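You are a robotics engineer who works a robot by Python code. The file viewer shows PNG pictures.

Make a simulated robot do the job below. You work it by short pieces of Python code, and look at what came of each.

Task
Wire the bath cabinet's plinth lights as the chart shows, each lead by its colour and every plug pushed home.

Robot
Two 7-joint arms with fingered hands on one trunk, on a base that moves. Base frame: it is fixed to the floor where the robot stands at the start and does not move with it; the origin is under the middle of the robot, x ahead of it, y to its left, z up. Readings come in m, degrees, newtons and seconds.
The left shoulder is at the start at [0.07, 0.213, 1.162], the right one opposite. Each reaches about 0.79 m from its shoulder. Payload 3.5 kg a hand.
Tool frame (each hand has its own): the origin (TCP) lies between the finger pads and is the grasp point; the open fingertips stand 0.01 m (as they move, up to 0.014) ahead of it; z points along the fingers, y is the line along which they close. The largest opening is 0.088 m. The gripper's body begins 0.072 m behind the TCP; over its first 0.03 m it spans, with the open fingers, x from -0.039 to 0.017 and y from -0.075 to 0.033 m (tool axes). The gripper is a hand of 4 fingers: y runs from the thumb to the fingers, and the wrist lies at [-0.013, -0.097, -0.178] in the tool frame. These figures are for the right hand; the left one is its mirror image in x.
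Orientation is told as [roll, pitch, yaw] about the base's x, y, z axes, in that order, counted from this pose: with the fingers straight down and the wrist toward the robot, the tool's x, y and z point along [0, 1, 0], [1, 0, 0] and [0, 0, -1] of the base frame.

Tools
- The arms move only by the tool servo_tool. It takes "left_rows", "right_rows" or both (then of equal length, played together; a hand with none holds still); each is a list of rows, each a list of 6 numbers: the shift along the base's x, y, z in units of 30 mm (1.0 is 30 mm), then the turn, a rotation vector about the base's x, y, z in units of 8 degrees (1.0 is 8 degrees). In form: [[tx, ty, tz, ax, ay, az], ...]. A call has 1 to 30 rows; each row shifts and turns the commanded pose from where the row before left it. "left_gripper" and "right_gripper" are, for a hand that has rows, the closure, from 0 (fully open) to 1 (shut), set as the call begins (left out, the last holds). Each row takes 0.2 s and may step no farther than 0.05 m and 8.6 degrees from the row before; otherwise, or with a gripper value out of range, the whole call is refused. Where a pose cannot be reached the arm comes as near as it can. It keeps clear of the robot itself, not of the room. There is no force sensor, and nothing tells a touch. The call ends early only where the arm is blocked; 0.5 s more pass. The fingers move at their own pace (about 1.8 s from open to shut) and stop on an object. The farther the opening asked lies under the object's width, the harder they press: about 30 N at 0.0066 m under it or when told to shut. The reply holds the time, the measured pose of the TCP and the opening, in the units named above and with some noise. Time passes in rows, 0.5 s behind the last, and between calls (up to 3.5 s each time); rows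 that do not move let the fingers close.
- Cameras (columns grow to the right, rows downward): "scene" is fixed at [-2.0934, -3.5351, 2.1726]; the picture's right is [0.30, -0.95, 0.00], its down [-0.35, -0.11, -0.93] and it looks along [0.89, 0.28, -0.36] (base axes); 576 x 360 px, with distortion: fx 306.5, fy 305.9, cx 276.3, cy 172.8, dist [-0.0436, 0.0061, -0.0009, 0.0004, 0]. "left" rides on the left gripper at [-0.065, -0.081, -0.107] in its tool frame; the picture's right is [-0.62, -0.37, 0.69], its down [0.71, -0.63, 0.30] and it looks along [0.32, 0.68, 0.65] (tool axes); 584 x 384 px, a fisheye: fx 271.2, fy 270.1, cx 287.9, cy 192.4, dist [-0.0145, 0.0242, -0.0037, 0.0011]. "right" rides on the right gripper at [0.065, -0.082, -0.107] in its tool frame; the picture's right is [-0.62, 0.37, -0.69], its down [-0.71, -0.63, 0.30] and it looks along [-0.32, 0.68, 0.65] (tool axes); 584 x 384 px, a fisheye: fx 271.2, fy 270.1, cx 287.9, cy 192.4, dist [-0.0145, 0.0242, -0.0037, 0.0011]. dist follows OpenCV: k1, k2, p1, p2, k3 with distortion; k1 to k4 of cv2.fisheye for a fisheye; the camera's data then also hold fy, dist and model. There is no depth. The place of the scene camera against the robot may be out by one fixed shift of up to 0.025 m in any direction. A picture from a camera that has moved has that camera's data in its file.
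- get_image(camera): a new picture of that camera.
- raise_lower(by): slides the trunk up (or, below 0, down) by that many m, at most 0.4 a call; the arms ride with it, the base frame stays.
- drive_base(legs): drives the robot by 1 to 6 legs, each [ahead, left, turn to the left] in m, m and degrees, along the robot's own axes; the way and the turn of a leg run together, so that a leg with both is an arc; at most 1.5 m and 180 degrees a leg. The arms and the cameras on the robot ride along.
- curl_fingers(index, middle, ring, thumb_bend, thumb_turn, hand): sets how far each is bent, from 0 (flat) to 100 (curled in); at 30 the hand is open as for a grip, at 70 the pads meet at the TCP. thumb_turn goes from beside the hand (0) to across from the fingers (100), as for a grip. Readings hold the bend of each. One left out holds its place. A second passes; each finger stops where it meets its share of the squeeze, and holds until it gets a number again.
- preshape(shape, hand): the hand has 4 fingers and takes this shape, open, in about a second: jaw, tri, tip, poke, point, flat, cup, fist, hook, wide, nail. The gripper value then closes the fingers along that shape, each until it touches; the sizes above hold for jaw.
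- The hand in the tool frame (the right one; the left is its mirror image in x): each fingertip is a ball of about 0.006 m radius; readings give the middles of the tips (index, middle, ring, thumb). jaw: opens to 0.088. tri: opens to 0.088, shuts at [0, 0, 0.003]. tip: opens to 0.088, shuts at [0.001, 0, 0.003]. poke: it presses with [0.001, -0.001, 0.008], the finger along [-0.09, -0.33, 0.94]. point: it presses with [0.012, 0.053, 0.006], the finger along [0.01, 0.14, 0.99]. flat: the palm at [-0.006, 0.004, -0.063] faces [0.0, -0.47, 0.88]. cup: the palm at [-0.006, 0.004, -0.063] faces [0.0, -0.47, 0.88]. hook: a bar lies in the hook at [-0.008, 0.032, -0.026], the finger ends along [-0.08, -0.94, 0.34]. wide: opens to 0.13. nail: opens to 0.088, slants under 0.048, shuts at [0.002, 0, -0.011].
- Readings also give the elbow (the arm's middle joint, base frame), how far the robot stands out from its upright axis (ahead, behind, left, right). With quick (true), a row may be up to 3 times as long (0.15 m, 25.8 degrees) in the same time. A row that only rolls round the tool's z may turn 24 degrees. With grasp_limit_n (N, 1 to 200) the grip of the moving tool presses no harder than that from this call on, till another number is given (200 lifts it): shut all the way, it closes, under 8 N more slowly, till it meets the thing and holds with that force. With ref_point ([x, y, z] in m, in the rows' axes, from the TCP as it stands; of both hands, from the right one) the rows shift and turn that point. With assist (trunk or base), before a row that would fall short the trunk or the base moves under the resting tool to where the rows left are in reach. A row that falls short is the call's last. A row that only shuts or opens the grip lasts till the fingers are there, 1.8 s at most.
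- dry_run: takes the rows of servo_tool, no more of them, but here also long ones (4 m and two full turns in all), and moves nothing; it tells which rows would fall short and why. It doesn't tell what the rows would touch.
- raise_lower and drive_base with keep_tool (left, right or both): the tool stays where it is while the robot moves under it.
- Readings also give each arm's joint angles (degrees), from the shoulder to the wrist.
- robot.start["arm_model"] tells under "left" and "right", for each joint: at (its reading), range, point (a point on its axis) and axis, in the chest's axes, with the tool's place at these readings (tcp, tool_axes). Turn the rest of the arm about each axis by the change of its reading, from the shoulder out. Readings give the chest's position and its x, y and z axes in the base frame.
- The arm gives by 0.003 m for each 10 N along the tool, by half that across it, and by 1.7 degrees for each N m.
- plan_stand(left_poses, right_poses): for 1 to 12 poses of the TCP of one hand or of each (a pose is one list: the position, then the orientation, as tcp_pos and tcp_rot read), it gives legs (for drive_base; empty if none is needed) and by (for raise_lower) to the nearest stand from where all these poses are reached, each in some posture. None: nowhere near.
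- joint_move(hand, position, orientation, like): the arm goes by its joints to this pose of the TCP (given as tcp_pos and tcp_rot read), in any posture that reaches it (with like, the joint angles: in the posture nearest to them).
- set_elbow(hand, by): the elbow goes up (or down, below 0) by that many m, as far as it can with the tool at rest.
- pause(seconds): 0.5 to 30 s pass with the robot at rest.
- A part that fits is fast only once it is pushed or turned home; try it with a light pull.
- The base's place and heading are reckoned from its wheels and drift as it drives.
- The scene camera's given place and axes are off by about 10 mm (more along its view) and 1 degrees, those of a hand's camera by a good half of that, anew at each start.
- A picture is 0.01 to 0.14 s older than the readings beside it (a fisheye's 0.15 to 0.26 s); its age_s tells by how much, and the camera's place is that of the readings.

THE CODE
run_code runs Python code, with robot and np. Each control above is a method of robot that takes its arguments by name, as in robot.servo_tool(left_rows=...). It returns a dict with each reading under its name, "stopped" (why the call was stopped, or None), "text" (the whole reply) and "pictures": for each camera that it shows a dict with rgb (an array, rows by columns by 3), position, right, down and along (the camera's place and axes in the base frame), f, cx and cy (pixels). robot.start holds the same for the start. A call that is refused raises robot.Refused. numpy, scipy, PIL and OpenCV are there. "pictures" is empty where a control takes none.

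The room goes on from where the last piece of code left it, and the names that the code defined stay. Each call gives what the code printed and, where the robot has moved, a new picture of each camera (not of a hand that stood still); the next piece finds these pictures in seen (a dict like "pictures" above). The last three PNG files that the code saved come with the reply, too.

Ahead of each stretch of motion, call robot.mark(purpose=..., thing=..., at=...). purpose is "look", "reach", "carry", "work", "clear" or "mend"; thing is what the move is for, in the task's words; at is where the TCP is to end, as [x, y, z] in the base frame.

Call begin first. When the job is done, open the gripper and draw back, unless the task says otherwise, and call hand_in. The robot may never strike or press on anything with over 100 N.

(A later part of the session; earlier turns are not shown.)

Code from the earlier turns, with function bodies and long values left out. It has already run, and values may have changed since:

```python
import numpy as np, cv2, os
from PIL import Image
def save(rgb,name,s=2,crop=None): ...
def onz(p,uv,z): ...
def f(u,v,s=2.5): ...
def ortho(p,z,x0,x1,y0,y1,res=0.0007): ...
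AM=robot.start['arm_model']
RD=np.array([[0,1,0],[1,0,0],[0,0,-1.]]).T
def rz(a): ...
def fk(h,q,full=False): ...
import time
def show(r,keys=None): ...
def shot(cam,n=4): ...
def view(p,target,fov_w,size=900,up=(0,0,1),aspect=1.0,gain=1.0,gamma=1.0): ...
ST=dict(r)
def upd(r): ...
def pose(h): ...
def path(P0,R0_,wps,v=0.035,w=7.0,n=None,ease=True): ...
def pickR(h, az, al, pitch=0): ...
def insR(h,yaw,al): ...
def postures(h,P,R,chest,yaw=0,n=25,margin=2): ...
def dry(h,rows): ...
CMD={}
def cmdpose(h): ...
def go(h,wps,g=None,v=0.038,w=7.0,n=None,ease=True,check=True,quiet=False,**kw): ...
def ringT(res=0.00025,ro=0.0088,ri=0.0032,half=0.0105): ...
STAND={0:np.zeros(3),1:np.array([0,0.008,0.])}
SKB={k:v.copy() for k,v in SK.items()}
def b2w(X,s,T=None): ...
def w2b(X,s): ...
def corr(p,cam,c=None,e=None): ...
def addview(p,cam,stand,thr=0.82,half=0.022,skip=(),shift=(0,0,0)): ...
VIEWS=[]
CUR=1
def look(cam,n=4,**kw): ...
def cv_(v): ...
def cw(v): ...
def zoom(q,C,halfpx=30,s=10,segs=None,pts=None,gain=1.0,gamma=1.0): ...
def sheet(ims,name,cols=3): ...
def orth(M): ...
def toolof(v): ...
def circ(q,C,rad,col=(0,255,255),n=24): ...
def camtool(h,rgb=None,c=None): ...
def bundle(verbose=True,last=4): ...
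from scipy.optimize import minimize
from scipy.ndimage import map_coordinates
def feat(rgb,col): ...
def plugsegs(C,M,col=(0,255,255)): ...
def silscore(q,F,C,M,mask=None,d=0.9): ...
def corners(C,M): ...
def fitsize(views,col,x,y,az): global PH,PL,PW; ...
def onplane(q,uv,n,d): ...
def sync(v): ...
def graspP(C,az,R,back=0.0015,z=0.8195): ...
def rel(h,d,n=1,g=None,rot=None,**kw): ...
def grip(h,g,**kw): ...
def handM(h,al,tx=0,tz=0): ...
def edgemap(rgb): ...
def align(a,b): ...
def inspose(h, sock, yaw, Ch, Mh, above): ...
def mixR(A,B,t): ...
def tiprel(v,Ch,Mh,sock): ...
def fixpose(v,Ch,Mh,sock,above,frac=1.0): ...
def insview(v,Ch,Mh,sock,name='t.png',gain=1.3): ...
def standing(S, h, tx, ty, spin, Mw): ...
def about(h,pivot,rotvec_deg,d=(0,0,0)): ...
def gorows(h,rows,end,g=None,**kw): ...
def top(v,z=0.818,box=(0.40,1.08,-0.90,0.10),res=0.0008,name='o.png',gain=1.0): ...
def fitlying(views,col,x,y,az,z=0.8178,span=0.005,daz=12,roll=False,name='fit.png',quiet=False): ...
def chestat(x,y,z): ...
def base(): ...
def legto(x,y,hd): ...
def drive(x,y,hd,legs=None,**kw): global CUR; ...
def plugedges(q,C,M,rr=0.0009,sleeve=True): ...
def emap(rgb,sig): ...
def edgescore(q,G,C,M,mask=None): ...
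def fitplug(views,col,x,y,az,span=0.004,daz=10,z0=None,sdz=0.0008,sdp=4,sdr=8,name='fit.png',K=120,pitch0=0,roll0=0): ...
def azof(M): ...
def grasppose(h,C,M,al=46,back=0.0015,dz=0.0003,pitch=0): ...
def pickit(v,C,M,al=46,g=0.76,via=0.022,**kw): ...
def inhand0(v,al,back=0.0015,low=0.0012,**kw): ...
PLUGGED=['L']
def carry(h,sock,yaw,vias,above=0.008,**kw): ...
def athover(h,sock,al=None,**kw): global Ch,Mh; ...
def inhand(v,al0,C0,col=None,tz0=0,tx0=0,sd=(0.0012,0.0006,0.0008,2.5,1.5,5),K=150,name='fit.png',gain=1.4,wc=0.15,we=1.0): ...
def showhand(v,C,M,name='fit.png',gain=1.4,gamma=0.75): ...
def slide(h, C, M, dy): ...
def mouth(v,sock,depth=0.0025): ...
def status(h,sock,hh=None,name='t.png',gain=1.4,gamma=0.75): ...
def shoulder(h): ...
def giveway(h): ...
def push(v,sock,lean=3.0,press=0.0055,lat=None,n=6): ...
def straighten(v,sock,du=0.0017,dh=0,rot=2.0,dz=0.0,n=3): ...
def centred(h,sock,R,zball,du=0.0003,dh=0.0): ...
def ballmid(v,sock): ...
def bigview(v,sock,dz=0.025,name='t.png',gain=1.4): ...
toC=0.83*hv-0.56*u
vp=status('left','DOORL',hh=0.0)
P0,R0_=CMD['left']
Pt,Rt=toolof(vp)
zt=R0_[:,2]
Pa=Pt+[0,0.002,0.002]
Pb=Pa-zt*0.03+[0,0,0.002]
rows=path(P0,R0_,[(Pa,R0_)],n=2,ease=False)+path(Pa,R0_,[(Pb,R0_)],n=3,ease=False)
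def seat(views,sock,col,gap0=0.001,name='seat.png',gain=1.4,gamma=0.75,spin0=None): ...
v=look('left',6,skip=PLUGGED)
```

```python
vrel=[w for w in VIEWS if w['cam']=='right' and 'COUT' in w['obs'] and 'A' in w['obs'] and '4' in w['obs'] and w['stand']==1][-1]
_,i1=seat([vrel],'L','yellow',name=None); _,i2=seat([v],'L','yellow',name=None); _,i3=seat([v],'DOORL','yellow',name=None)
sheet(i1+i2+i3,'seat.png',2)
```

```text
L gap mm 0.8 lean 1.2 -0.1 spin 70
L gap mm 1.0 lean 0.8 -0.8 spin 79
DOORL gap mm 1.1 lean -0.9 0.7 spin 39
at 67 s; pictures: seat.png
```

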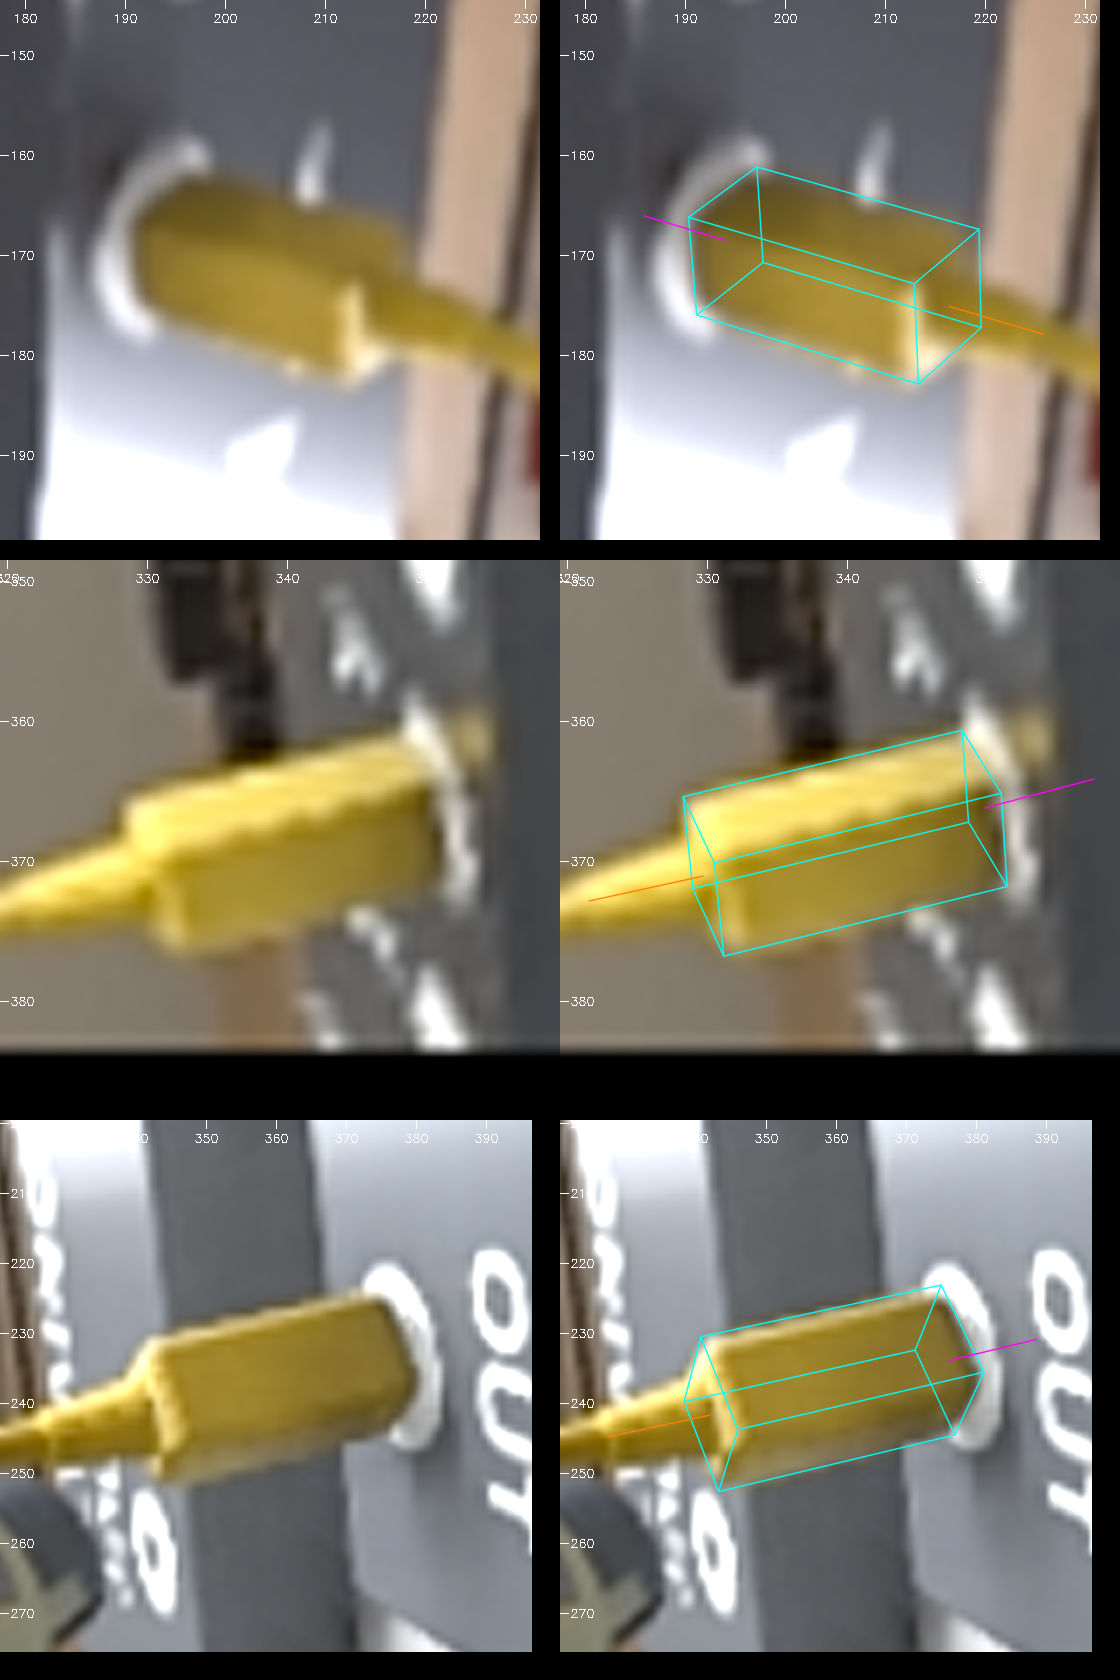

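```python
def fkw(h,q,c_,hd):
    p,r_,pts,_=fk(h,q,True); return pts@rz(hd).T+c_
def pp2(lbl,h,P,R,b,n=10):
    c_=chestat(b[0],b[1],b[3]); o=postures(h,P,R,c_,b[2],n,margin=3)
    if not o: print(lbl,'none'); return
    s=''
    for i in sorted(set([0,len(o)-1])): s+=' q'+str(np.round(o[i][0]).astype(int).tolist())+' el'+str(np.round(o[i][1],2).tolist())
    print(lbl,len(o),s)
for b in ((0.15,-0.40,60,1.05),(0.15,-0.50,50,1.10)):
    print('stand',b)
    for yaw in (100,120,140,160): pp2(' DRIVER %d'%yaw,'right',[0.770,-0.568,0.875],insR('right',yaw,44),b)
    pp2(' black3','right',[1.005,-0.235,0.82],pickR('right',90,45),b)
    pp2(' black2','right',[0.967,-0.235,0.82],pickR('right',90,45),b)
    pp2(' redtail','right',[0.92,-0.11,0.82],pickR('right',70,45),b)
    pp2(' hub1','right',[0.757,-0.395,0.875],insR('right',25,44),b)
for b in ((0.146,-0.463,-29,1.16),(0.15,-0.6,-50,1.16),(0.15,-0.65,-60,1.10)):
    print('stand',b)
    pp2(' black4 near','left',[0.595,-0.79,0.82],pickR('left',180,42),b)
    pp2(' tail','left',[1.0,-0.66,0.82],pickR('left',-50,45),b)
    pp2(' D','left',[0.656,-0.257,0.875],insR('left',-40,44),b)
    pp2(' A','left',[0.679,-0.536,0.875],insR('left',-70,44),b)
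```

```text
stand (0.15, -0.4, 60, 1.05)
 DRIVER 100 1  q[22, 136, 64, 107, -59, -26, -136] el[0.52, -0.63, 1.23]
 DRIVER 120 4  q[61, 141, 79, 96, 1, -58, -169] el[0.46, -0.71, 1.15] q[29, 129, 62, 89, -68, -47, -134] el[0.54, -0.65, 1.19]
 DRIVER 140 5  q[52, 119, 58, 64, -81, -75, -118] el[0.55, -0.67, 1.11] q[52, 130, 76, 81, -16, -79, -169] el[0.51, -0.69, 1.15]
 DRIVER 160 5  q[80, 115, 63, 54, -59, -112, -130] el[0.56, -0.68, 1.06] q[43, 120, 82, 67, -3, -97, 169] el[0.56, -0.66, 1.14]
 black3 6  q[50, 70, 139, 45, 35, -2, -52] el[0.66, -0.49, 0.99] q[106, 50, -26, 44, -38, 0, 49] el[0.66, -0.41, 1.08]
 black2 6  q[34, 80, 142, 67, 28, 3, -37] el[0.65, -0.54, 1.01] q[117, 45, -35, 64, -39, 10, 43] el[0.65, -0.4, 1.12]
 redtail 7  q[44, 5, -144, 76, -30, 53, -160] el[0.52, -0.28, 0.86] q[111, 10, -35, 78, -6, 18, 89] el[0.57, -0.24, 1.13]
 hub1 3  q[53, -16, -135, 133, -81, 26, 21] el[0.44, -0.21, 0.89] q[122, -20, -53, 135, -1, 20, 9] el[0.43, -0.19, 1.19]
stand (0.15, -0.5, 50, 1.1)
 DRIVER 100 5  q[101, 127, 74, 121, 33, -5, -164] el[0.45, -0.86, 1.06] q[138, 44, -70, 116, -81, 7, -134] el[0.62, -0.62, 1.24]
 DRIVER 120 7  q[-36, 52, -111, 101, 80, -15, 166] el[0.49, -0.81, 0.96] q[8, 122, 104, 107, -39, -29, -149] el[0.55, -0.76, 1.23]
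 DRIVER 140 6  q[-49, 68, -115, 83, 81, -37, 145] el[0.54, -0.81, 1.04] q[-2, 117, 112, 91, -48, -50, -149] el[0.58, -0.75, 1.21]
 DRIVER 160 8  q[167, 84, -5, 62, 81, -70, 115] el[0.61, -0.75, 1.12] q[2, 109, 124, 79, -24, -75, -169] el[0.59, -0.76, 1.18]
 black3 none
 black2 7  q[55, 18, -144, 34, 13, 41, -145] el[0.6, -0.47, 0.96] q[86, 22, -31, 28, -28, 6, 78] el[0.63, -0.46, 1.06]
 redtail none
 hub1 3  q[120, 20, 28, 105, 81, 17, -4] el[0.59, -0.44, 1.22] q[124, -20, -15, 111, 31, -1, 15] el[0.45, -0.34, 1.24]
stand (0.146, -0.463, -29, 1.16)
 black4 near none
 tail none
 D none
 A 5  q[50, 50, 112, 124, 39, 73, -125] el[0.56, -0.21, 1.03] q[124, -20, 5, 125, 24, 53, -22] el[0.48, -0.52, 1.29]
stand (0.15, -0.6, -50, 1.16)
 black4 near 5  q[43, 57, 128, 82, 62, -27, -99] el[0.63, -0.47, 1.04] q[100, 53, 28, 89, -11, -39, -59] el[0.66, -0.51, 1.17]
 tail 7  q[33, 17, -144, 60, -14, 38, -131] el[0.55, -0.58, 0.94] q[93, 26, -23, 60, 4, 18, 89] el[0.63, -0.63, 1.15]
 D 2  q[60, 144, 41, 127, -37, 21, -150] el[0.37, -0.23, 1.25] q[34, 122, 38, 126, -69, 27, -142] el[0.5, -0.27, 1.27]
 A none
stand (0.15, -0.65, -60, 1.1)
 black4 near 6  q[-56, 86, -144, 106, 41, -38, -85] el[0.63, -0.46, 1.08] q[132, 50, -29, 105, -47, -37, -49] el[0.65, -0.61, 1.2]
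 tail 10  q[-4, 48, -144, 77, 20, 48, -66] el[0.58, -0.49, 0.91] q[107, 36, -45, 78, -12, 26, 86] el[0.65, -0.7, 1.15]
 D 1  q[40, 144, 28, 115, -58, 8, -128] el[0.45, -0.36, 1.26]
 A none
at 67 s; pictures: none, as the robot has not moved
```

```python
def rodr(a,th):
    K=np.array([[0,-a[2],a[1]],[a[2],0,-a[0]],[-a[1],a[0],0]]); s=np.sin(th)[:,None,None]; c=np.cos(th)[:,None,None]
    return np.eye(3)+s*K+(1-c)*(K@K)
def fkv(h,Q):
    m=AM[h]; N=len(Q); R=np.tile(np.eye(3),(N,1,1)); t=np.zeros((N,3)); pts=[];axs=[]
    for i in range(7):
        a=np.array(m['axis'][i]); a/=np.linalg.norm(a); p=np.array(m['point'][i])
        pts.append(R@p+t); axs.append(R@a); Ri=rodr(a,np.radians(Q[:,i]-m['at'][i]))
        t=np.einsum('nij,nj->ni',R,p-Ri@p)+t; R=R@Ri
    return R@np.array(m['tcp'])+t,R@np.array(m['tool_axes']).T,np.stack(pts,1),np.stack(axs,1)
def ikv(h,P,R,Q,margin=4,it=45):
    rg=np.array(AM[h]['range']); lo=rg[:,0]+margin; hi=rg[:,1]-margin; Q=np.clip(Q.copy(),lo,hi)
    for k in range(it):
        p,r_,pts,axs=fkv(h,Q); E=R@r_.transpose(0,2,1)
        w=0.5*np.stack([E[:,2,1]-E[:,1,2],E[:,0,2]-E[:,2,0],E[:,1,0]-E[:,0,1]],1); s=np.linalg.norm(w,axis=1); ang=np.arctan2(s,(np.trace(E,axis1=1,axis2=2)-1)/2)
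        e=np.c_[P-p,0.2*w*(ang/np.maximum(s,1e-9))[:,None]]
        J=np.concatenate([np.cross(axs,p[:,None]-pts),0.2*axs],2).transpose(0,2,1)
        g=np.einsum('nij,ni->nj',J,e); J=J*(~(((Q<=lo+1e-6)&(g<0))|((Q>=hi-1e-6)&(g>0))))[:,None,:]
        dq=np.einsum('nij,ni->nj',J,np.linalg.solve(J@J.transpose(0,2,1)+np.eye(6)*(2e-3 if k<12 else 5e-5),e[...,None])[...,0])
        dq*=np.minimum(1,0.45/np.maximum(np.abs(dq).max(1),1e-9))[:,None]; Q=np.clip(Q+np.degrees(dq),lo,hi)
    return Q,np.linalg.norm(e,axis=1),pts
SEED=np.array([[j1,j2,j3,90,j5,20,j7] for (j1,j2,j3,j5) in ((100,20,50,30),(120,-10,10,20),(70,60,80,0),(110,45,-30,-35),(60,110,70,-30),(130,80,30,40)) for j7 in (-90,10)],float)
def reach(h,poses,stands,minel=1.02):
    Pc=[];Rc=[]
    for b in stands:
        A=rz(-b[2]); c_=chestat(b[0],b[1],b[3])
        for P_,R_ in poses: Pc.append(A@(np.array(P_)-c_)); Rc.append(A@R_)
    ns=len(SEED); Pc=np.repeat(np.array(Pc),ns,0); Rc=np.repeat(np.array(Rc),ns,0)
    Q,e,pts=ikv(h,Pc,Rc,np.tile(SEED,(len(Pc)//ns,1)))
    elz=pts[:,3,2]+np.repeat([b[3] for b in stands],len(poses)*ns)
    rg=np.array(AM[h]['range']); mg=np.minimum(Q-rg[:,0],rg[:,1]-Q); mg[:,3]=np.minimum(Q[:,3]-20,rg[3,1]-Q[:,3])
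    sc=np.where((e<0.001)&(elz>minel),mg.min(1),-1).reshape(len(stands),len(poses),ns)
    k=sc.argmax(2); Q=Q.reshape(len(stands),len(poses),ns,7)
    return sc.max(2),np.take_along_axis(Q,k[...,None,None],2)[:,:,0]
def beststands(h,named,xs,ys,hds,zs,top_=6):
    stands=[(x,y,hd,z) for x in xs for y in ys for hd in hds for z in zs]
    poses=[p_ for k in named for p_ in named[k]]; sc,Q=reach(h,poses,stands); i=0; cols=[]; arg=[]
    for k in named: n=len(named[k]); cols.append(sc[:,i:i+n].max(1)); arg.append(sc[:,i:i+n].argmax(1)); i+=n
    cols=np.array(cols).T; arg=np.array(arg).T; o=np.argsort(-(cols.min(1)+0.2*np.minimum(cols,30).mean(1)))[:top_]; print(list(named))
    for j in o: print(stands[j],np.round(cols[j]).astype(int).tolist(),arg[j].tolist())
def IP(h,sock,yaws,al=45): return [(SKB[sock]+[0,0.01,0.02],insR(h,y,al)) for y in yaws]
t0=time.time()
named={'redtail':[([0.92,-0.11,0.82],pickR('right',70,45))],'DRIVER':IP('right','DRIVER',(125,145)),'b3':[([1.008,-0.235,0.82],pickR('right',90,45))],'b1':[([0.912,-0.325,0.82],pickR('right',90,45))],'hub1':IP('right','1',(15,35)),'hub3':IP('right','3',(15,35))}
beststands('right',named,[0.15],[-0.35,-0.4,-0.45,-0.5,-0.55],[45,55,65,75],[1.03,1.08,1.13])
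named={'t3':[([1.025,-0.67,0.82],pickR('left',-65,45))],'t1':[([0.89,-0.685,0.82],pickR('left',-68,45))],'D':IP('left','D',(10,-15,-40)),'CIN':IP('left','CIN',(10,-15,-40)),'B':IP('left','B',(0,-25,-50)),'A':IP('left','A',(-15,-35,-60))}
beststands('left',named,[0.15],[-0.5,-0.55,-0.6,-0.65,-0.7,-0.75],[-25,-35,-45,-55],[1.05,1.1,1.16]); print(time.time()-t0)
```

```text
['redtail', 'DRIVER', 'b3', 'b1', 'hub1', 'hub3']
(0.15, -0.4, 55, 1.08) [50, 25, 21, 54, 20, 27] [0, 0, 0, 0, 0, 0]
(0.15, -0.45, 65, 1.08) [50, 20, 25, 46, 20, 27] [0, 0, 0, 0, 0, 0]
(0.15, -0.5, 65, 1.03) [42, 19, 24, 48, 26, 25] [0, 1, 0, 0, 0, 0]
(0.15, -0.45, 55, 1.03) [42, 23, 20, 57, 22, 19] [0, 1, 0, 0, 0, 0]
(0.15, -0.4, 55, 1.03) [53, 17, 28, 51, 19, 20] [0, 0, 0, 0, 0, 0]
(0.15, -0.35, 45, 1.03) [51, 24, 19, 60, 20, 17] [0, 0, 0, 0, 0, 1]
['t3', 't1', 'D', 'CIN', 'B', 'A']
(0.15, -0.75, -55, 1.16) [24, 48, 38, 20, 13, 11] [0, 0, 0, 1, 2, 2]
(0.15, -0.6, -45, 1.16) [14, 57, 17, 11, 10, 10] [0, 0, 2, 0, 0, 0]
(0.15, -0.75, -45, 1.16) [18, 54, 32, 22, 16, 8] [0, 0, 0, 2, 2, 2]
(0.15, -0.55, -55, 1.16) [23, 54, 12, 8, 8, 10] [0, 0, 2, 0, 0, 0]
(0.15, -0.65, -45, 1.16) [19, 55, 20, 12, 8, 7] [0, 0, 2, 0, 0, 0]
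(0.15, -0.5, -55, 1.16) [13, 59, 7, 10, 12, 16] [0, 0, 0, 0, 0, 0]
5.6566619873046875
at 67 s; pictures: none, as the robot has not moved
```

```python
b=base(); print(b,b2w(SKB['IN'],CUR))
yaws=(-40,-20,0,15,30,45)
sc,Q=reach('left',[(b2w(SKB['IN'],CUR)+[0,0,0.02],insR('left',y,45)) for y in yaws]+[([0.938,-0.475,0.82],pickR('left',-86,45))],[(b[0],b[1],b[2],z) for z in (1.16,1.12,1.08)])
print(np.round(sc)); print(np.round(Q[2]))
X=onz(cw(VIEWS[2]),f(960,303),0.8178); print(X)
Cr,Mr=fitplug([VIEWS[2],VIEWS[4]],'red',X[0],X[1],-85)
```

```text
[  0.1461  -0.4632 -29.    ] [ 0.7606 -0.4487  0.8579]
[[30. 15.  7.  5.  6.  6. 25.]
 [30. 21. 13.  6.  5.  5. 33.]
 [27. 16. 13. 11.  4.  5. 39.]]
[[ 133.   10.   19.  117.   51.   30.  -24.]
 [ 126.    5.   25.  103.   68.   13.  -10.]
 [ 122.  -10.   13.   88.   64.  -14.   -1.]
 [ 114.  -12.    9.   70.   73.  -29.   -4.]
 [ 100.  -18.  -12.   45.   80.  -55.  -13.]
 [  85.  -18.  -55.   28.   63. -100.   -4.]
 [  96.   47.   43.   59.   -1.   -7.   -7.]]
[ 0.9425 -0.4777  0.8178]
red centre [ 0.9406 -0.4762  0.8187] az -79.3 pitch 1.8 roll 4.6 shifts [-0.2 -0.1] costs [(-154.4, -79), (-154.4, -79), (-154.4, -79)]
at 67 s; pictures: fit.png
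```

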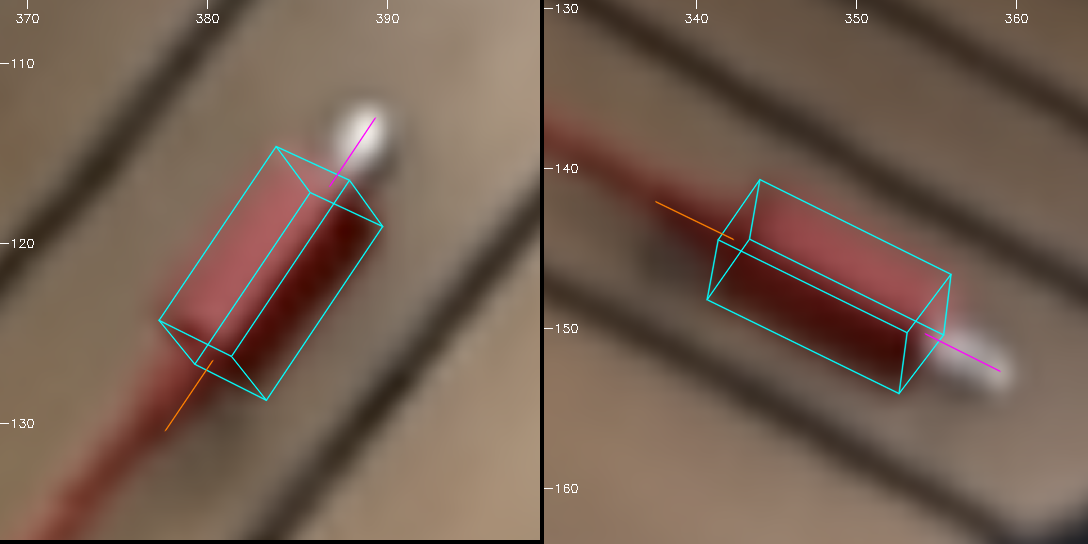

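```python
robot.mark(purpose='clear',thing='yellow lead',at=[0.595,-0.644,1.2])
P0,R0_=CMD['left']; Rpl=rz(-74)@RD
r=go('left',[(P0+[-0.035,-0.02,0.05],R0_),([0.595,-0.644,1.19],Rpl)])
vl=look('left',skip=PLUGGED)
robot.mark(purpose='reach',thing='red lead, left plug',at=[0.93,-0.05,0.82])
print(legto(0.145,-0.41,58))
```

```text
left 12 rows; stopped None pos [ 0.5967 -0.6428  1.1906] err mm [1.7 1.2 0.6] rot err [ 0.   0.3 -0.1] w 0.0242 q [147.0, 30.6, 64.3, 99.5, 49.0, -30.7, -50.0] chest z 1.1606
left 2 ['A', 'DRIVER']
[0.013623669988182497, 0.05708391307191863, 87.0]
at 70 s; pictures: scene, left
```

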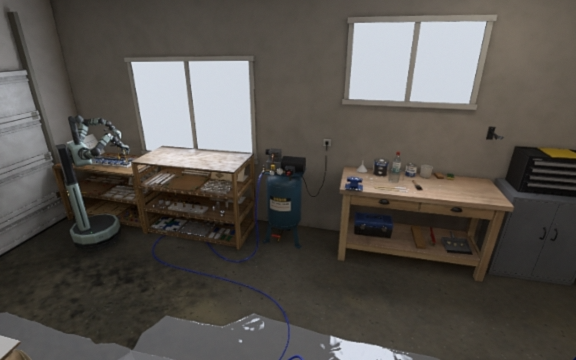

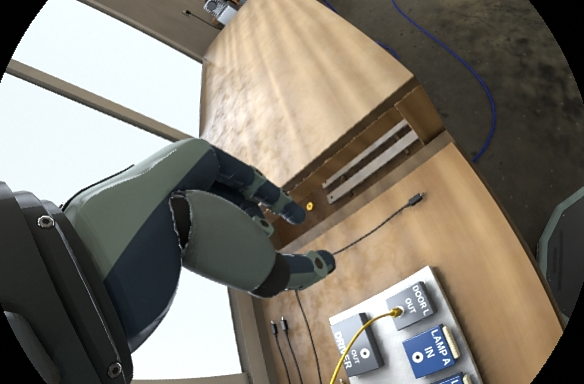

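```python
def IP(h,sock,yaws,al=45): return [(b2w(SKB[sock],CUR)+[0,0,0.02],insR(h,y,al)) for y in yaws]
def W1(x,y): return b2w(w2b(np.array([x,y,0.82]),1),CUR)
named={'red':[(W1(0.935,-0.05),pickR('right',90,45))],'IN':IP('right','IN',(125,145)),'b3':[(W1(1.008,-0.23),pickR('right',90,45))],'b1':[(W1(0.912,-0.325),pickR('right',90,45))],'hub1':IP('right','1',(15,35)),'hub3':IP('right','3',(15,35))}
beststands('right',named,[0.145],[-0.27,-0.31,-0.35,-0.39,-0.43],[45,52,60,68],[1.05,1.08,1.11],8)
```

```text
['red', 'IN', 'b3', 'b1', 'hub1', 'hub3']
(0.145, -0.43, 60, 1.05) [24, 21, 25, 50, 21, 25] [0, 1, 0, 0, 0, 0]
(0.145, -0.39, 52, 1.05) [23, 23, 21, 57, 21, 21] [0, 1, 0, 0, 0, 0]
(0.145, -0.43, 68, 1.11) [27, 21, 22, 45, 19, 27] [0, 1, 0, 0, 0, 0]
(0.145, -0.39, 60, 1.11) [27, 24, 20, 51, 19, 26] [0, 1, 0, 0, 0, 0]
(0.145, -0.43, 60, 1.08) [19, 23, 20, 52, 22, 25] [0, 1, 0, 0, 0, 0]
(0.145, -0.31, 45, 1.05) [33, 27, 19, 59, 18, 18] [0, 1, 0, 0, 0, 0]
(0.145, -0.35, 52, 1.08) [31, 25, 21, 55, 18, 25] [0, 1, 0, 0, 0, 0]
(0.145, -0.43, 68, 1.08) [32, 22, 28, 41, 17, 26] [0, 1, 0, 0, 0, 0]
at 70 s; pictures: none, as the robot has not moved
```

```python
drive(0.143,-0.40,61)
vl=look('left',half=0.035,skip=PLUGGED); vr=look('right',half=0.035,skip=PLUGGED); bundle(last=2)
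save(vl['rgb'],'l.png',2); save(vr['rgb'],'r.png',2)
```

```text
stopped None
left_tcp_pos [0.3313, 0.0433, 1.1908]
left_tcp_rot [-0.2, 0.1, 14.5]
right_tcp_pos [0.6751, -0.2196, 1.1221]
right_tcp_rot [-9.9, 0.2, 80.1]
robot x, y, heading [0.1378, -0.4025, 59.3]
chest position [0.1418, -0.4006, 1.1604]
left 5 ['CIN', 'DIM', '4', '3', '2']
right 5 ['CIN', 'DIM', '4', '3', '2']
('left', [-3.8, 3.7, 0.3], [-0.23, -0.28, 0.21]) ('right', [1.4, -0.1, 3.2], [0.64, -0.63, -0.18]) sd [[0.3, 0.4, 0.5], [0.2, 0.3, 0.5]]
stand 3 [-2.81 25.09 -2.28] z 0.858
  left 3 5 rms 0.1 max 0.19 [ 0.1 -0.1  0.7] [-0.04 -0.06  0.02]
  right 3 5 rms 0.3 max 0.72 [-0.1  0.1  0.3] [ 0.05  0.   -0.02]
at 74 s; pictures: scene, right, left, l.png, r.png
```

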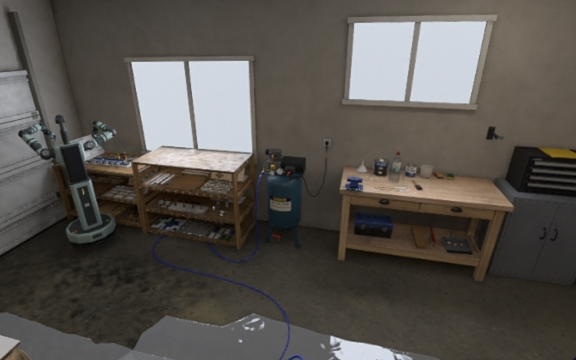

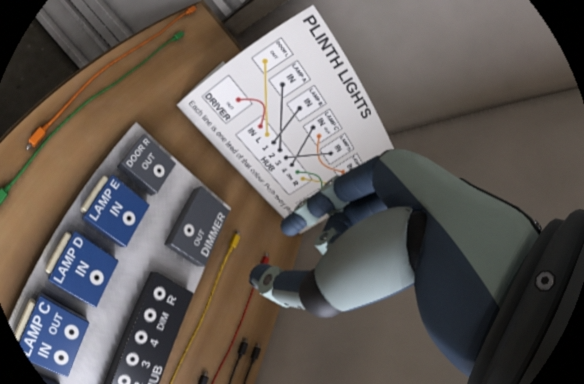

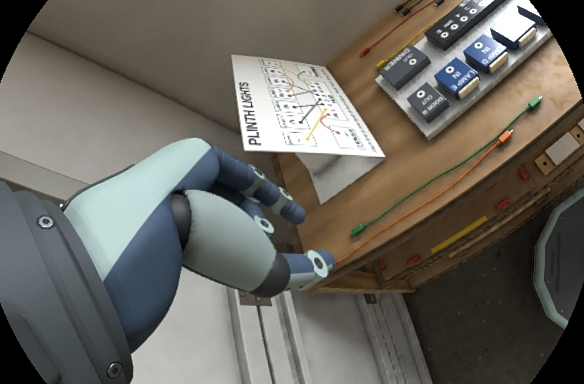

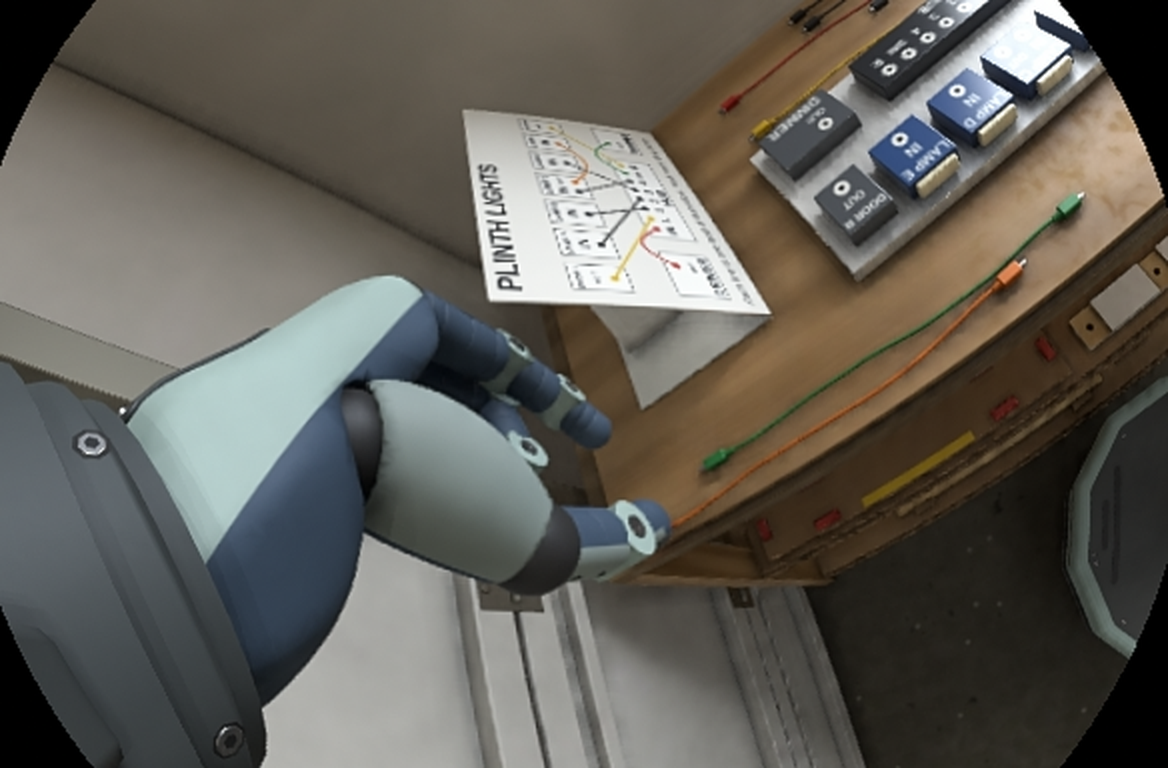

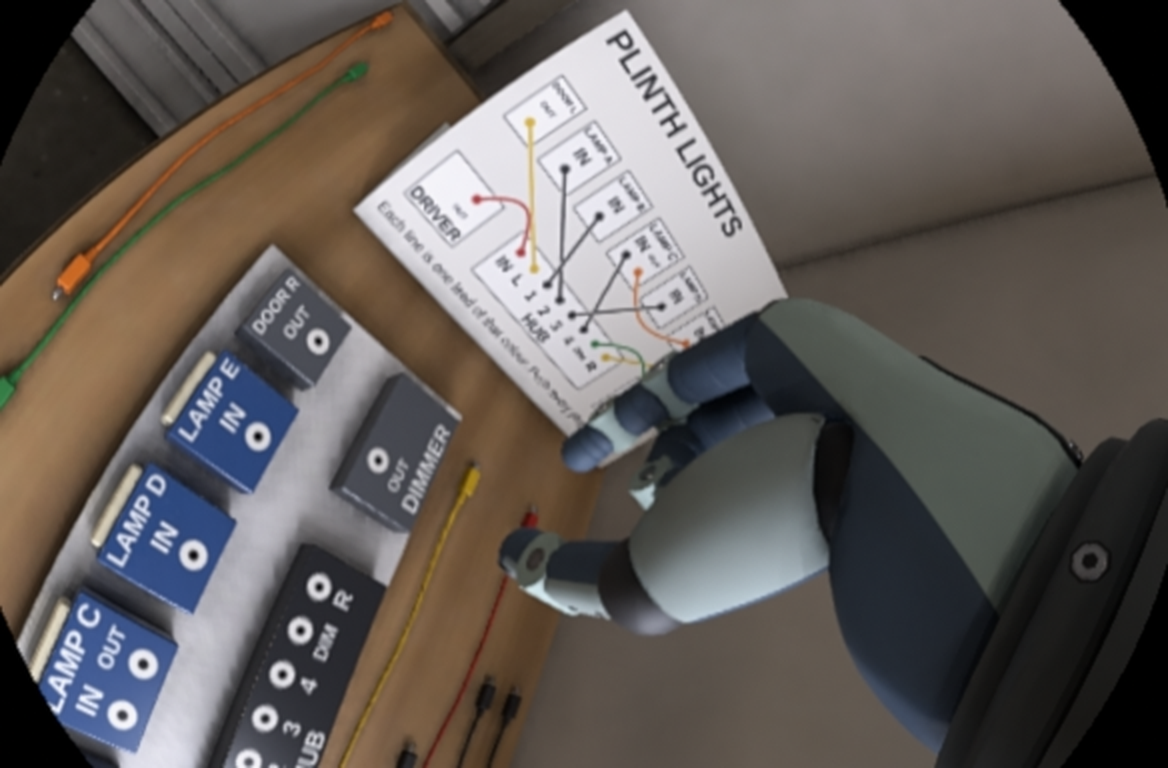

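```python
def relocate(ps,span=0.05):
    res=0.001; T0=STAND[CUR].copy(); maps=[]; x1,y1=0.90,0.08; tpl=ringT(res=0.00025,ro=0.0093,ri=0.0032,half=0.012); tpl=cv2.resize(tpl,(25,25),interpolation=cv2.INTER_AREA)
    for p,cam in ps:
        q=corr(p,cam); im=ortho(q,0.858,0.52,x1,-0.80,y1,res).astype(np.float32).min(-1)+np.random.rand(1)*0
        m=cv2.matchTemplate(im+np.random.default_rng(0).normal(0,2,im.shape).astype(np.float32),tpl,cv2.TM_CCOEFF_NORMED); m=np.pad(m,12)[:im.shape[0],:im.shape[1]]
        maps.append(cv2.GaussianBlur(np.clip(m-0.45,0,1),(0,0),1.5))
    Mx=np.sum(maps,0); S=np.array([SKB[k] for k in SKB if k not in PLUGGED]); best=(-1,)
    g=np.arange(-span,span,0.001); DX,DY=np.meshgrid(g,g,indexing='ij')
    for th in np.radians(np.arange(-3.5,3.6,0.4)):
        W=b2w(S,0,T0+[0,0,th]); sc=0
        for w in W: sc=sc+Mx[np.clip(np.round((x1-w[0]-DX)/res).astype(int),0,Mx.shape[0]-1),np.clip(np.round((y1-w[1]-DY)/res).astype(int),0,Mx.shape[1]-1)]
        i,j=np.unravel_index(sc.argmax(),sc.shape)
        if sc[i,j]>best[0]: best=(sc[i,j],g[i],g[j],th)
    STAND[CUR]=T0+best[1:]; print('relocated: score %.2f'%best[0],np.round(STAND[CUR]*[1000,1000,57.3],1))
def redo(v,**kw):
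    p=dict(v['p']); p['rgb']=v['rgb']; w=addview(p,v['cam'],v['stand'],**kw); VIEWS.pop(); v['obs']=w['obs']; v['e']=np.zeros(6)
STAND[3]=STAND[2].copy(); vl['obs']={}; vr['obs']={}; bundle(verbose=False); STAND[3]=STAND[2].copy()
relocate([({**v['p'],'rgb':v['rgb']},v['cam']) for v in (vl,vr)])
redo(vl,skip=PLUGGED,half=0.018); redo(vr,skip=PLUGGED,half=0.018); bundle(last=2)
def arrive(x,y,hd,**kw):
    drive(x,y,hd,**kw); ps=[(shot(c),c) for c in ('left','right')]; relocate(ps); out=[]
    for p,c in ps:
        v=addview(p,c,CUR,skip=PLUGGED,half=0.018); v['rgb']=p['rgb'].astype(np.float32); v['st']=dict(ST); out.append(v)
    bundle(last=2); return out
Image.fromarray(view(cw(vl),[0.8,0.13,0.92],0.34,900,aspect=1.5)).save('c1.png')
```

```text
Traceback (most recent call last):
  File "code78", line 19, in <module>
    relocate([({**v['p'],'rgb':v['rgb']},v['cam']) for v in (vl,vr)])
    ~~~~~~~~^^^^^^^^^^^^^^^^^^^^^^^^^^^^^^^^^^^^^^^^^^^^^^^^^^^^^^^^^
  File "code78", line 6, in relocate
    m=cv2.matchTemplate(im+np.random.default_rng(0).normal(0,2,im.shape).astype(np.float32),tpl,cv2.TM_CCOEFF_NORMED); m=np.pad(m,12)[:im.shape[0],:im.shape[1]]
cv2.error: OpenCV(4.12.0) /io/opencv/modules/imgproc/src/templmatch.cpp:1168: error: (-215:Assertion failed) (depth == CV_8U || depth == CV_32F) && type == _templ.type() && _img.dims() <= 2 in function 'matchTemplate'
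at 74 s; pictures: none, as the robot has not moved
```

```python
def relocate(ps,span=0.05):
    res=0.001; T0=STAND[CUR].copy(); maps=[]; x1,y1=0.90,0.08; tpl=ringT(res=0.00025,ro=0.0093,ri=0.0032,half=0.012); tpl=cv2.resize(tpl,(25,25),interpolation=cv2.INTER_AREA).astype(np.float32)
    for p,cam in ps:
        q=corr(p,cam); im=ortho(q,0.858,0.52,x1,-0.80,y1,res).astype(np.float32).min(-1)
        m=cv2.matchTemplate((im+np.random.default_rng(0).normal(0,2,im.shape)).astype(np.float32),tpl,cv2.TM_CCOEFF_NORMED); m=np.pad(m,12)[:im.shape[0],:im.shape[1]]
        maps.append(cv2.GaussianBlur(np.clip(m-0.45,0,1),(0,0),1.5))
    Mx=np.sum(maps,0); S=np.array([SKB[k] for k in SKB if k not in PLUGGED]); best=(-1,)
    g=np.arange(-span,span,0.001); DX,DY=np.meshgrid(g,g,indexing='ij')
    for th in np.radians(np.arange(-3.5,3.6,0.4)):
        W=b2w(S,0,T0+[0,0,th]); sc=0
        for w in W: sc=sc+Mx[np.clip(np.round((x1-w[0]-DX)/res).astype(int),0,Mx.shape[0]-1),np.clip(np.round((y1-w[1]-DY)/res).astype(int),0,Mx.shape[1]-1)]
        i,j=np.unravel_index(sc.argmax(),sc.shape)
        if sc[i,j]>best[0]: best=(sc[i,j],g[i],g[j],th)
    STAND[CUR]=T0+best[1:]; print('relocated: score %.2f'%best[0],np.round(STAND[CUR]*[1000,1000,57.3],1))
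relocate([({**v['p'],'rgb':v['rgb']},v['cam']) for v in (vl,vr)])
redo(vl,skip=PLUGGED,half=0.018); redo(vr,skip=PLUGGED,half=0.018); bundle(last=2)
def arrive(x,y,hd,**kw):
    drive(x,y,hd,**kw); ps=[(shot(c),c) for c in ('left','right')]; relocate(ps); out=[]
    for p,c in ps:
        v=addview(p,c,CUR,skip=PLUGGED,half=0.018); v['rgb']=p['rgb'].astype(np.float32); v['st']=dict(ST); out.append(v)
    bundle(last=2); return out
Image.fromarray(view(cw(vl),[0.8,0.13,0.92],0.34,900,aspect=1.5)).save('c1.png')
```

```text
relocated: score 5.80 [-2.4 -9.  -2.2]
left 9 ['DOORR', 'E', 'D', 'COUT', 'DIMMER', 'R', 'DIM', '4', '3']
right 10 ['DOORR', 'E', 'D', 'COUT', 'CIN', 'DIMMER', 'R', 'DIM', '4', '3']
('left', [-3.7, 3.6, 0.3], [-0.24, -0.28, 0.23]) ('right', [1.4, -0.0, 3.3], [0.66, -0.63, -0.18]) sd [[0.3, 0.3, 0.5], [0.2, 0.3, 0.5]]
stand 3 [-1.15 -9.31 -1.89] z 0.858
  left 3 9 rms 0.04 max 0.12 [ 0.3 -0.   0.3] [-0.05 -0.07  0.  ]
  right 3 10 rms 0.05 max 0.1 [-0.3  0.  -0.2] [ 0.   -0.03  0.02]
at 74 s; pictures: c1.png
```

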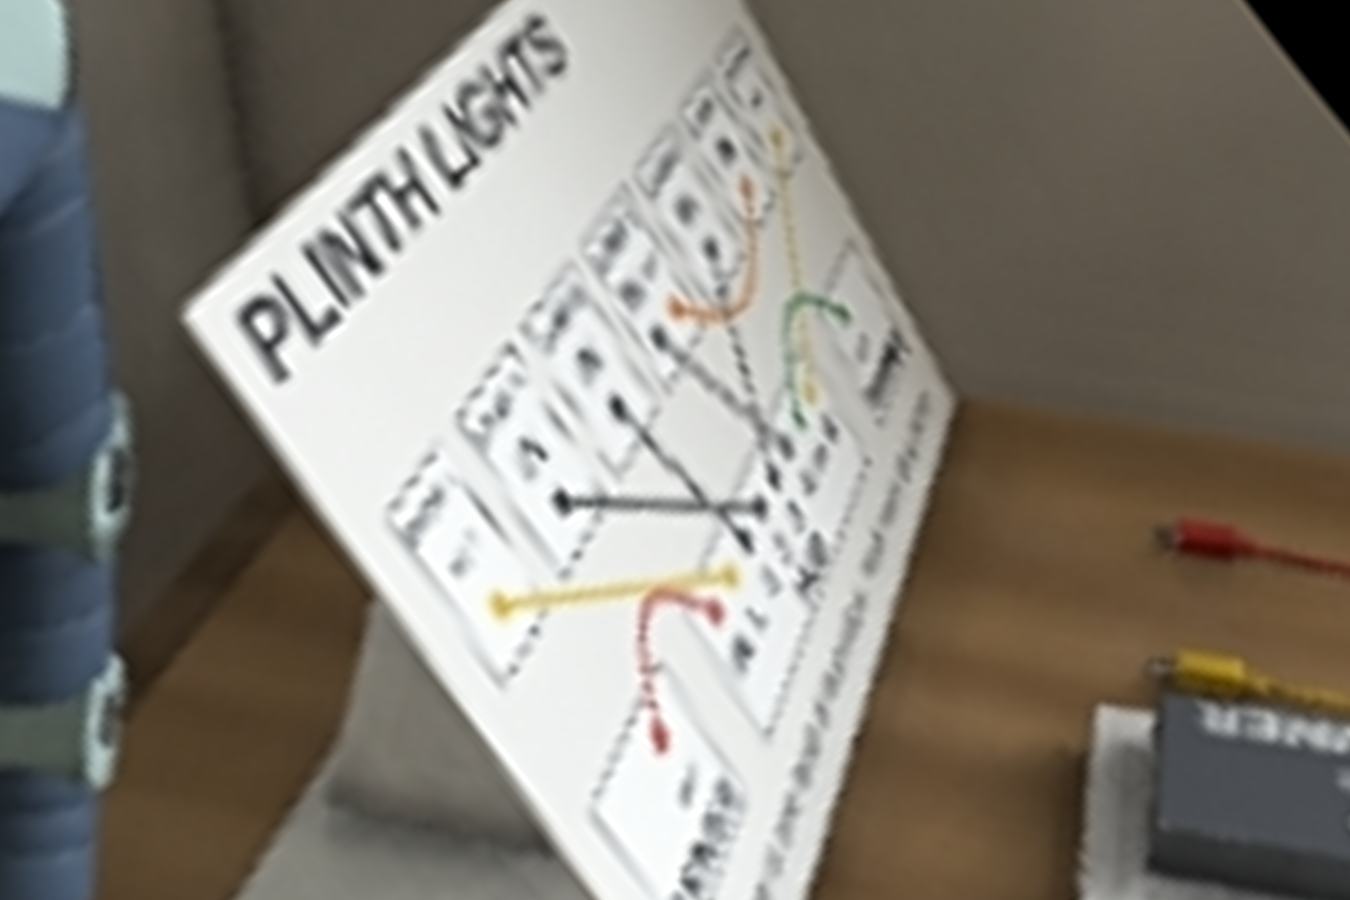

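```python
def trunk(by,**kw):
    r=upd(robot.raise_lower(by=by,**kw)); CMD.clear(); show(r,['stopped','tcp_pos','chest position']); return r
X=onz(cw(VIEWS[0]),f(875,292),0.8178); Cr,Mr=fitplug([VIEWS[0],vl],'red',X[0],X[1],88)
trunk(-0.085)
def hoverpose(h,C,M,al=46,back=0.06):
    Pg,Rg=grasppose(h,C,M,al); return Pg-Rg[:,2]*back,Rg
Ph,Rh=hoverpose('right',Cr,Mr); P0,R0_=cmdpose('right')
wps=[([0.82,-0.17,0.98],mixR(R0_,Rh,0.65)),(Ph,Rh)]
rows=path(P0,R0_,wps+[grasppose('right',Cr,Mr)]); print(len(rows),dry('right',rows))
```

```text
red centre [ 0.9443 -0.0726  0.8185] az 90.6 pitch -3.5 roll -0.4 shifts [ 0.4 -0.2] costs [(-130.7, 82), (-132.5, 91), (-132.5, 91)]
stopped None
left_tcp_pos [0.3311, 0.0443, 1.1072]
right_tcp_pos [0.6755, -0.221, 1.0367]
chest position [0.1414, -0.4004, 1.0785]
18 every row is in reach
at 76 s; pictures: scene, right, left, fit.png
```

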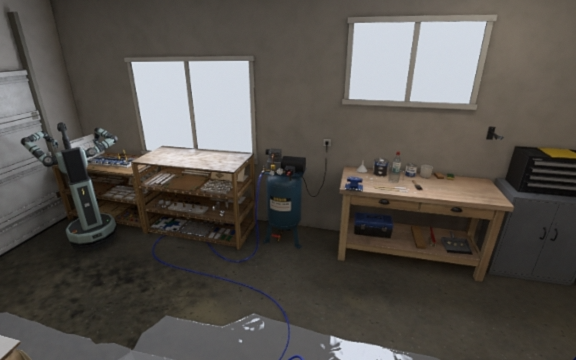

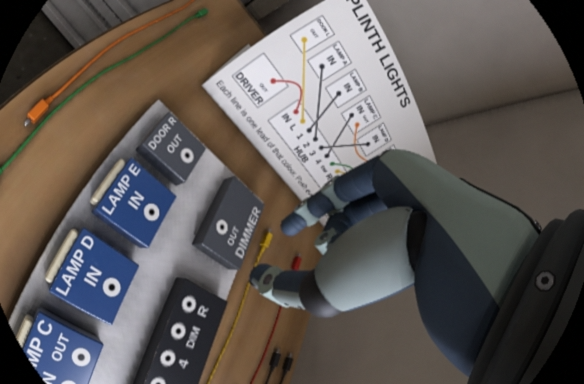

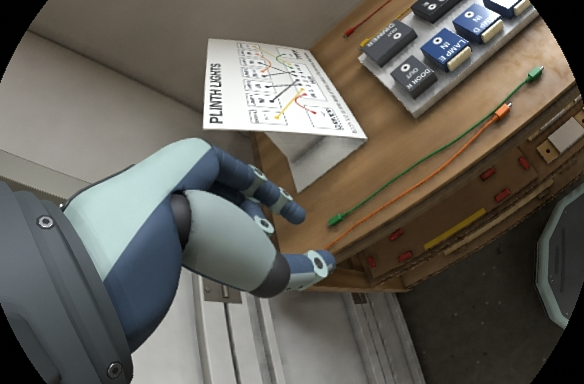

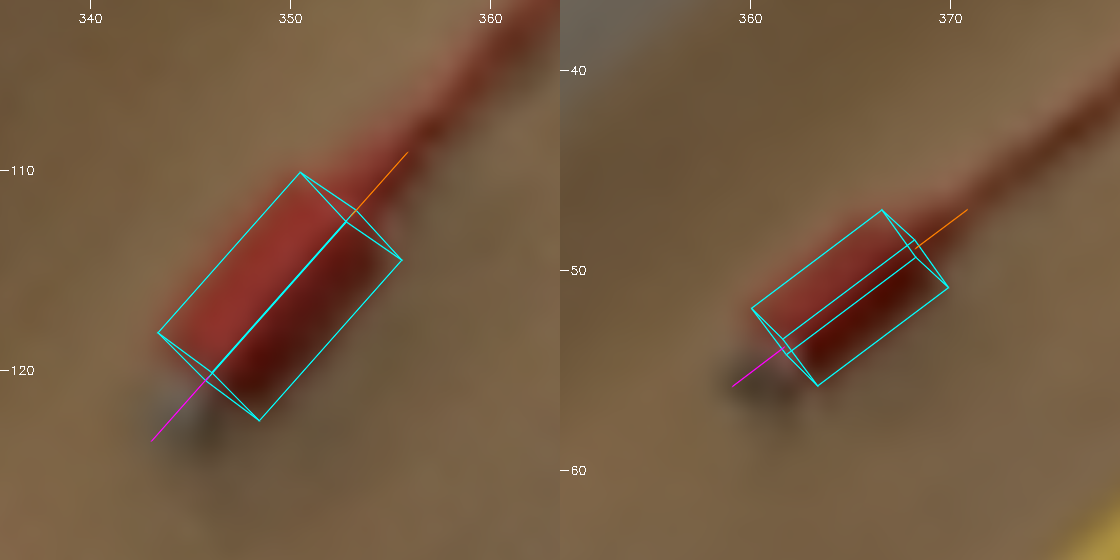

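```python
vr0=look('right',skip=PLUGGED)
r=go('right',wps,g=0.74)
v=look('right',skip=PLUGGED); bundle(last=1)
Cr,Mr=fitplug([v,vr0],'red',Cr[0],Cr[1],azof(Mr))
```

```text
right 8 ['DOORR', 'E', 'D', 'COUT', 'DIMMER', 'R', 'DIM', '4']
right 15 rows; stopped None pos [ 0.9479 -0.118   0.8597] err mm [ 2.5  1.8 -2.4] rot err [-0.1  0.1  0.2] w 0.0233 q [104.2, 61.8, 46.1, 60.5, 11.9, 0.7, -4.5] chest z 1.0756
right 0 []
('left', [-3.8, 3.5, 0.3], [-0.23, -0.27, 0.24]) ('right', [1.4, -0.0, 3.3], [0.66, -0.62, -0.18]) sd [[0.3, 0.3, 0.5], [0.2, 0.3, 0.5]]
stand 3 [ -1.71 -10.18  -1.95] z 0.858
  right 3 8 rms 0.04 max 0.08 [ 0.3  1.1 -1.2] [ 0.01 -0.05  0.12]
red centre [ 0.9445 -0.0742  0.8182] az 88.4 pitch 1.9 roll -0.6 shifts [-0.2  0.1] costs [(-115.9, 88), (-115.9, 88), (-115.9, 88)]
at 80 s; pictures: scene, right, fit.png
```

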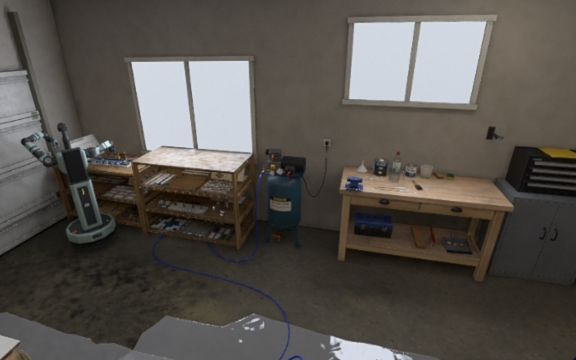

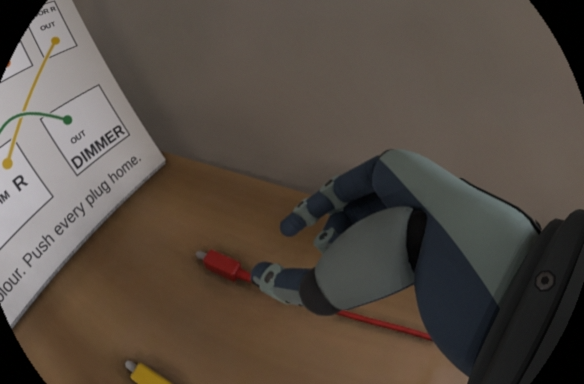

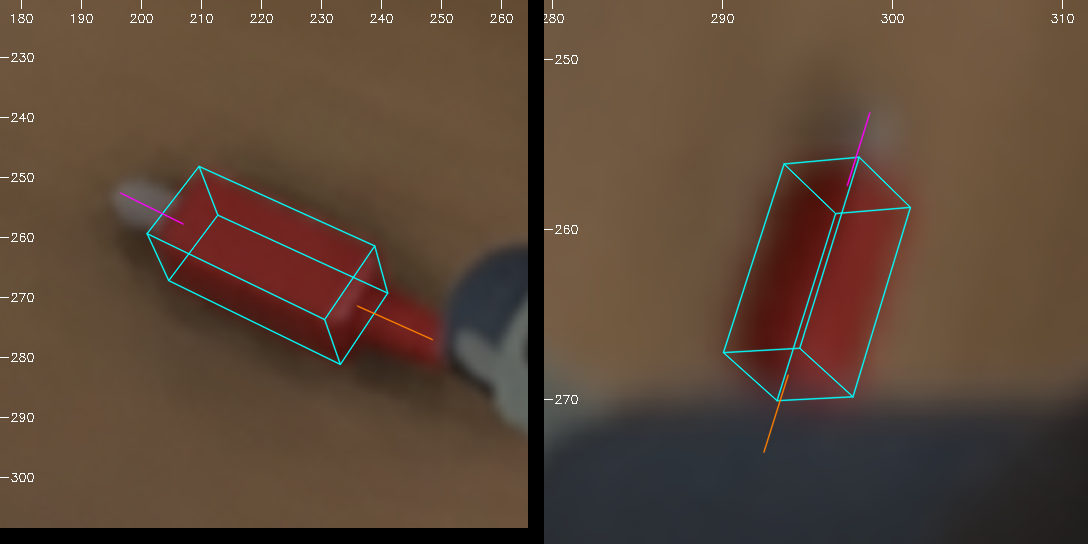

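```python
def atgrasp(h,C,M,Pg,Rg,col,gain=1.6):
    v=look(h,skip=PLUGGED); ft=np.array(ST[h+'_fingertips']); qt=camtool(h,v['rgb']); Ci=Rg.T@(C-Pg); Mi=Rg.T@M
    Pr=(toolof(v)[0]+pose(h)[0])/2; dz=Pr[2]-Pg[2]; up=Rg.T@[0,0,1.]; G=emap(v['rgb'],0.7); F=feat(v['rgb'],col)
    C0=Ci-up*dz*0.7
    mk=lambda a:(C0+Mi[:,0]*a[0]/1000+Mi[:,1]*a[1]/1000,Mi@rz(a[2]*2))
    cost=lambda a:-(edgescore(qt,G,*mk(a))+0.05*silscore(qt,F,*mk(a)))+0.002*(a@a)
    a=min((np.array([i,j,0.]) for i in np.arange(-4,4.1,0.7) for j in np.arange(-4,4.1,0.7)),key=cost)
    a=minimize(cost,a,method='Nelder-Mead',options=dict(initial_simplex=np.vstack([a,a+0.6*np.eye(3)]),xatol=0.03,fatol=1e-3)).x
    d=M[:,0]*a[0]/1000+M[:,1]*a[1]/1000; d[2]=-dz
    print('hand is off by (readings) mm',np.round((Pr-Pg)*1000,1),'| plug seen along/across/az',np.round(a*[1,1,2],1),'-> fix',np.round(d*1000,1))
    sheet([zoom(qt,Ci,46,7,gain=gain,gamma=0.75),zoom(qt,Ci,46,7,gain=gain,gamma=0.75,segs=plugsegs(*mk(a))+circ(qt,ft[0],0.006,(255,0,0))+circ(qt,ft[3],0.006,(255,0,0)))],'t.png')
    return d
Pg,Rg=pickit(v,Cr,Mr,dz=-0.0002)
dfix=atgrasp('right',Cr,Mr,Pg,Rg,'red')
```

```text
right 5 rows; stopped None pos [ 0.9419 -0.078   0.8223] err mm [-3.1  0.2  2.5] rot err [ 0.1 -0.2  0.1] w 0.0211 q [94.7, 53.2, 47.8, 53.3, 8.6, 4.1, 2.4] chest z 1.0757
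right 0 []
hand is off by (readings) mm [-3.  -0.3  2.5] | plug seen along/across/az [-1.9 -0.4 -0.4] -> fix [ 0.3 -1.9 -2.5]
at 81 s; pictures: scene, right, t.png
```

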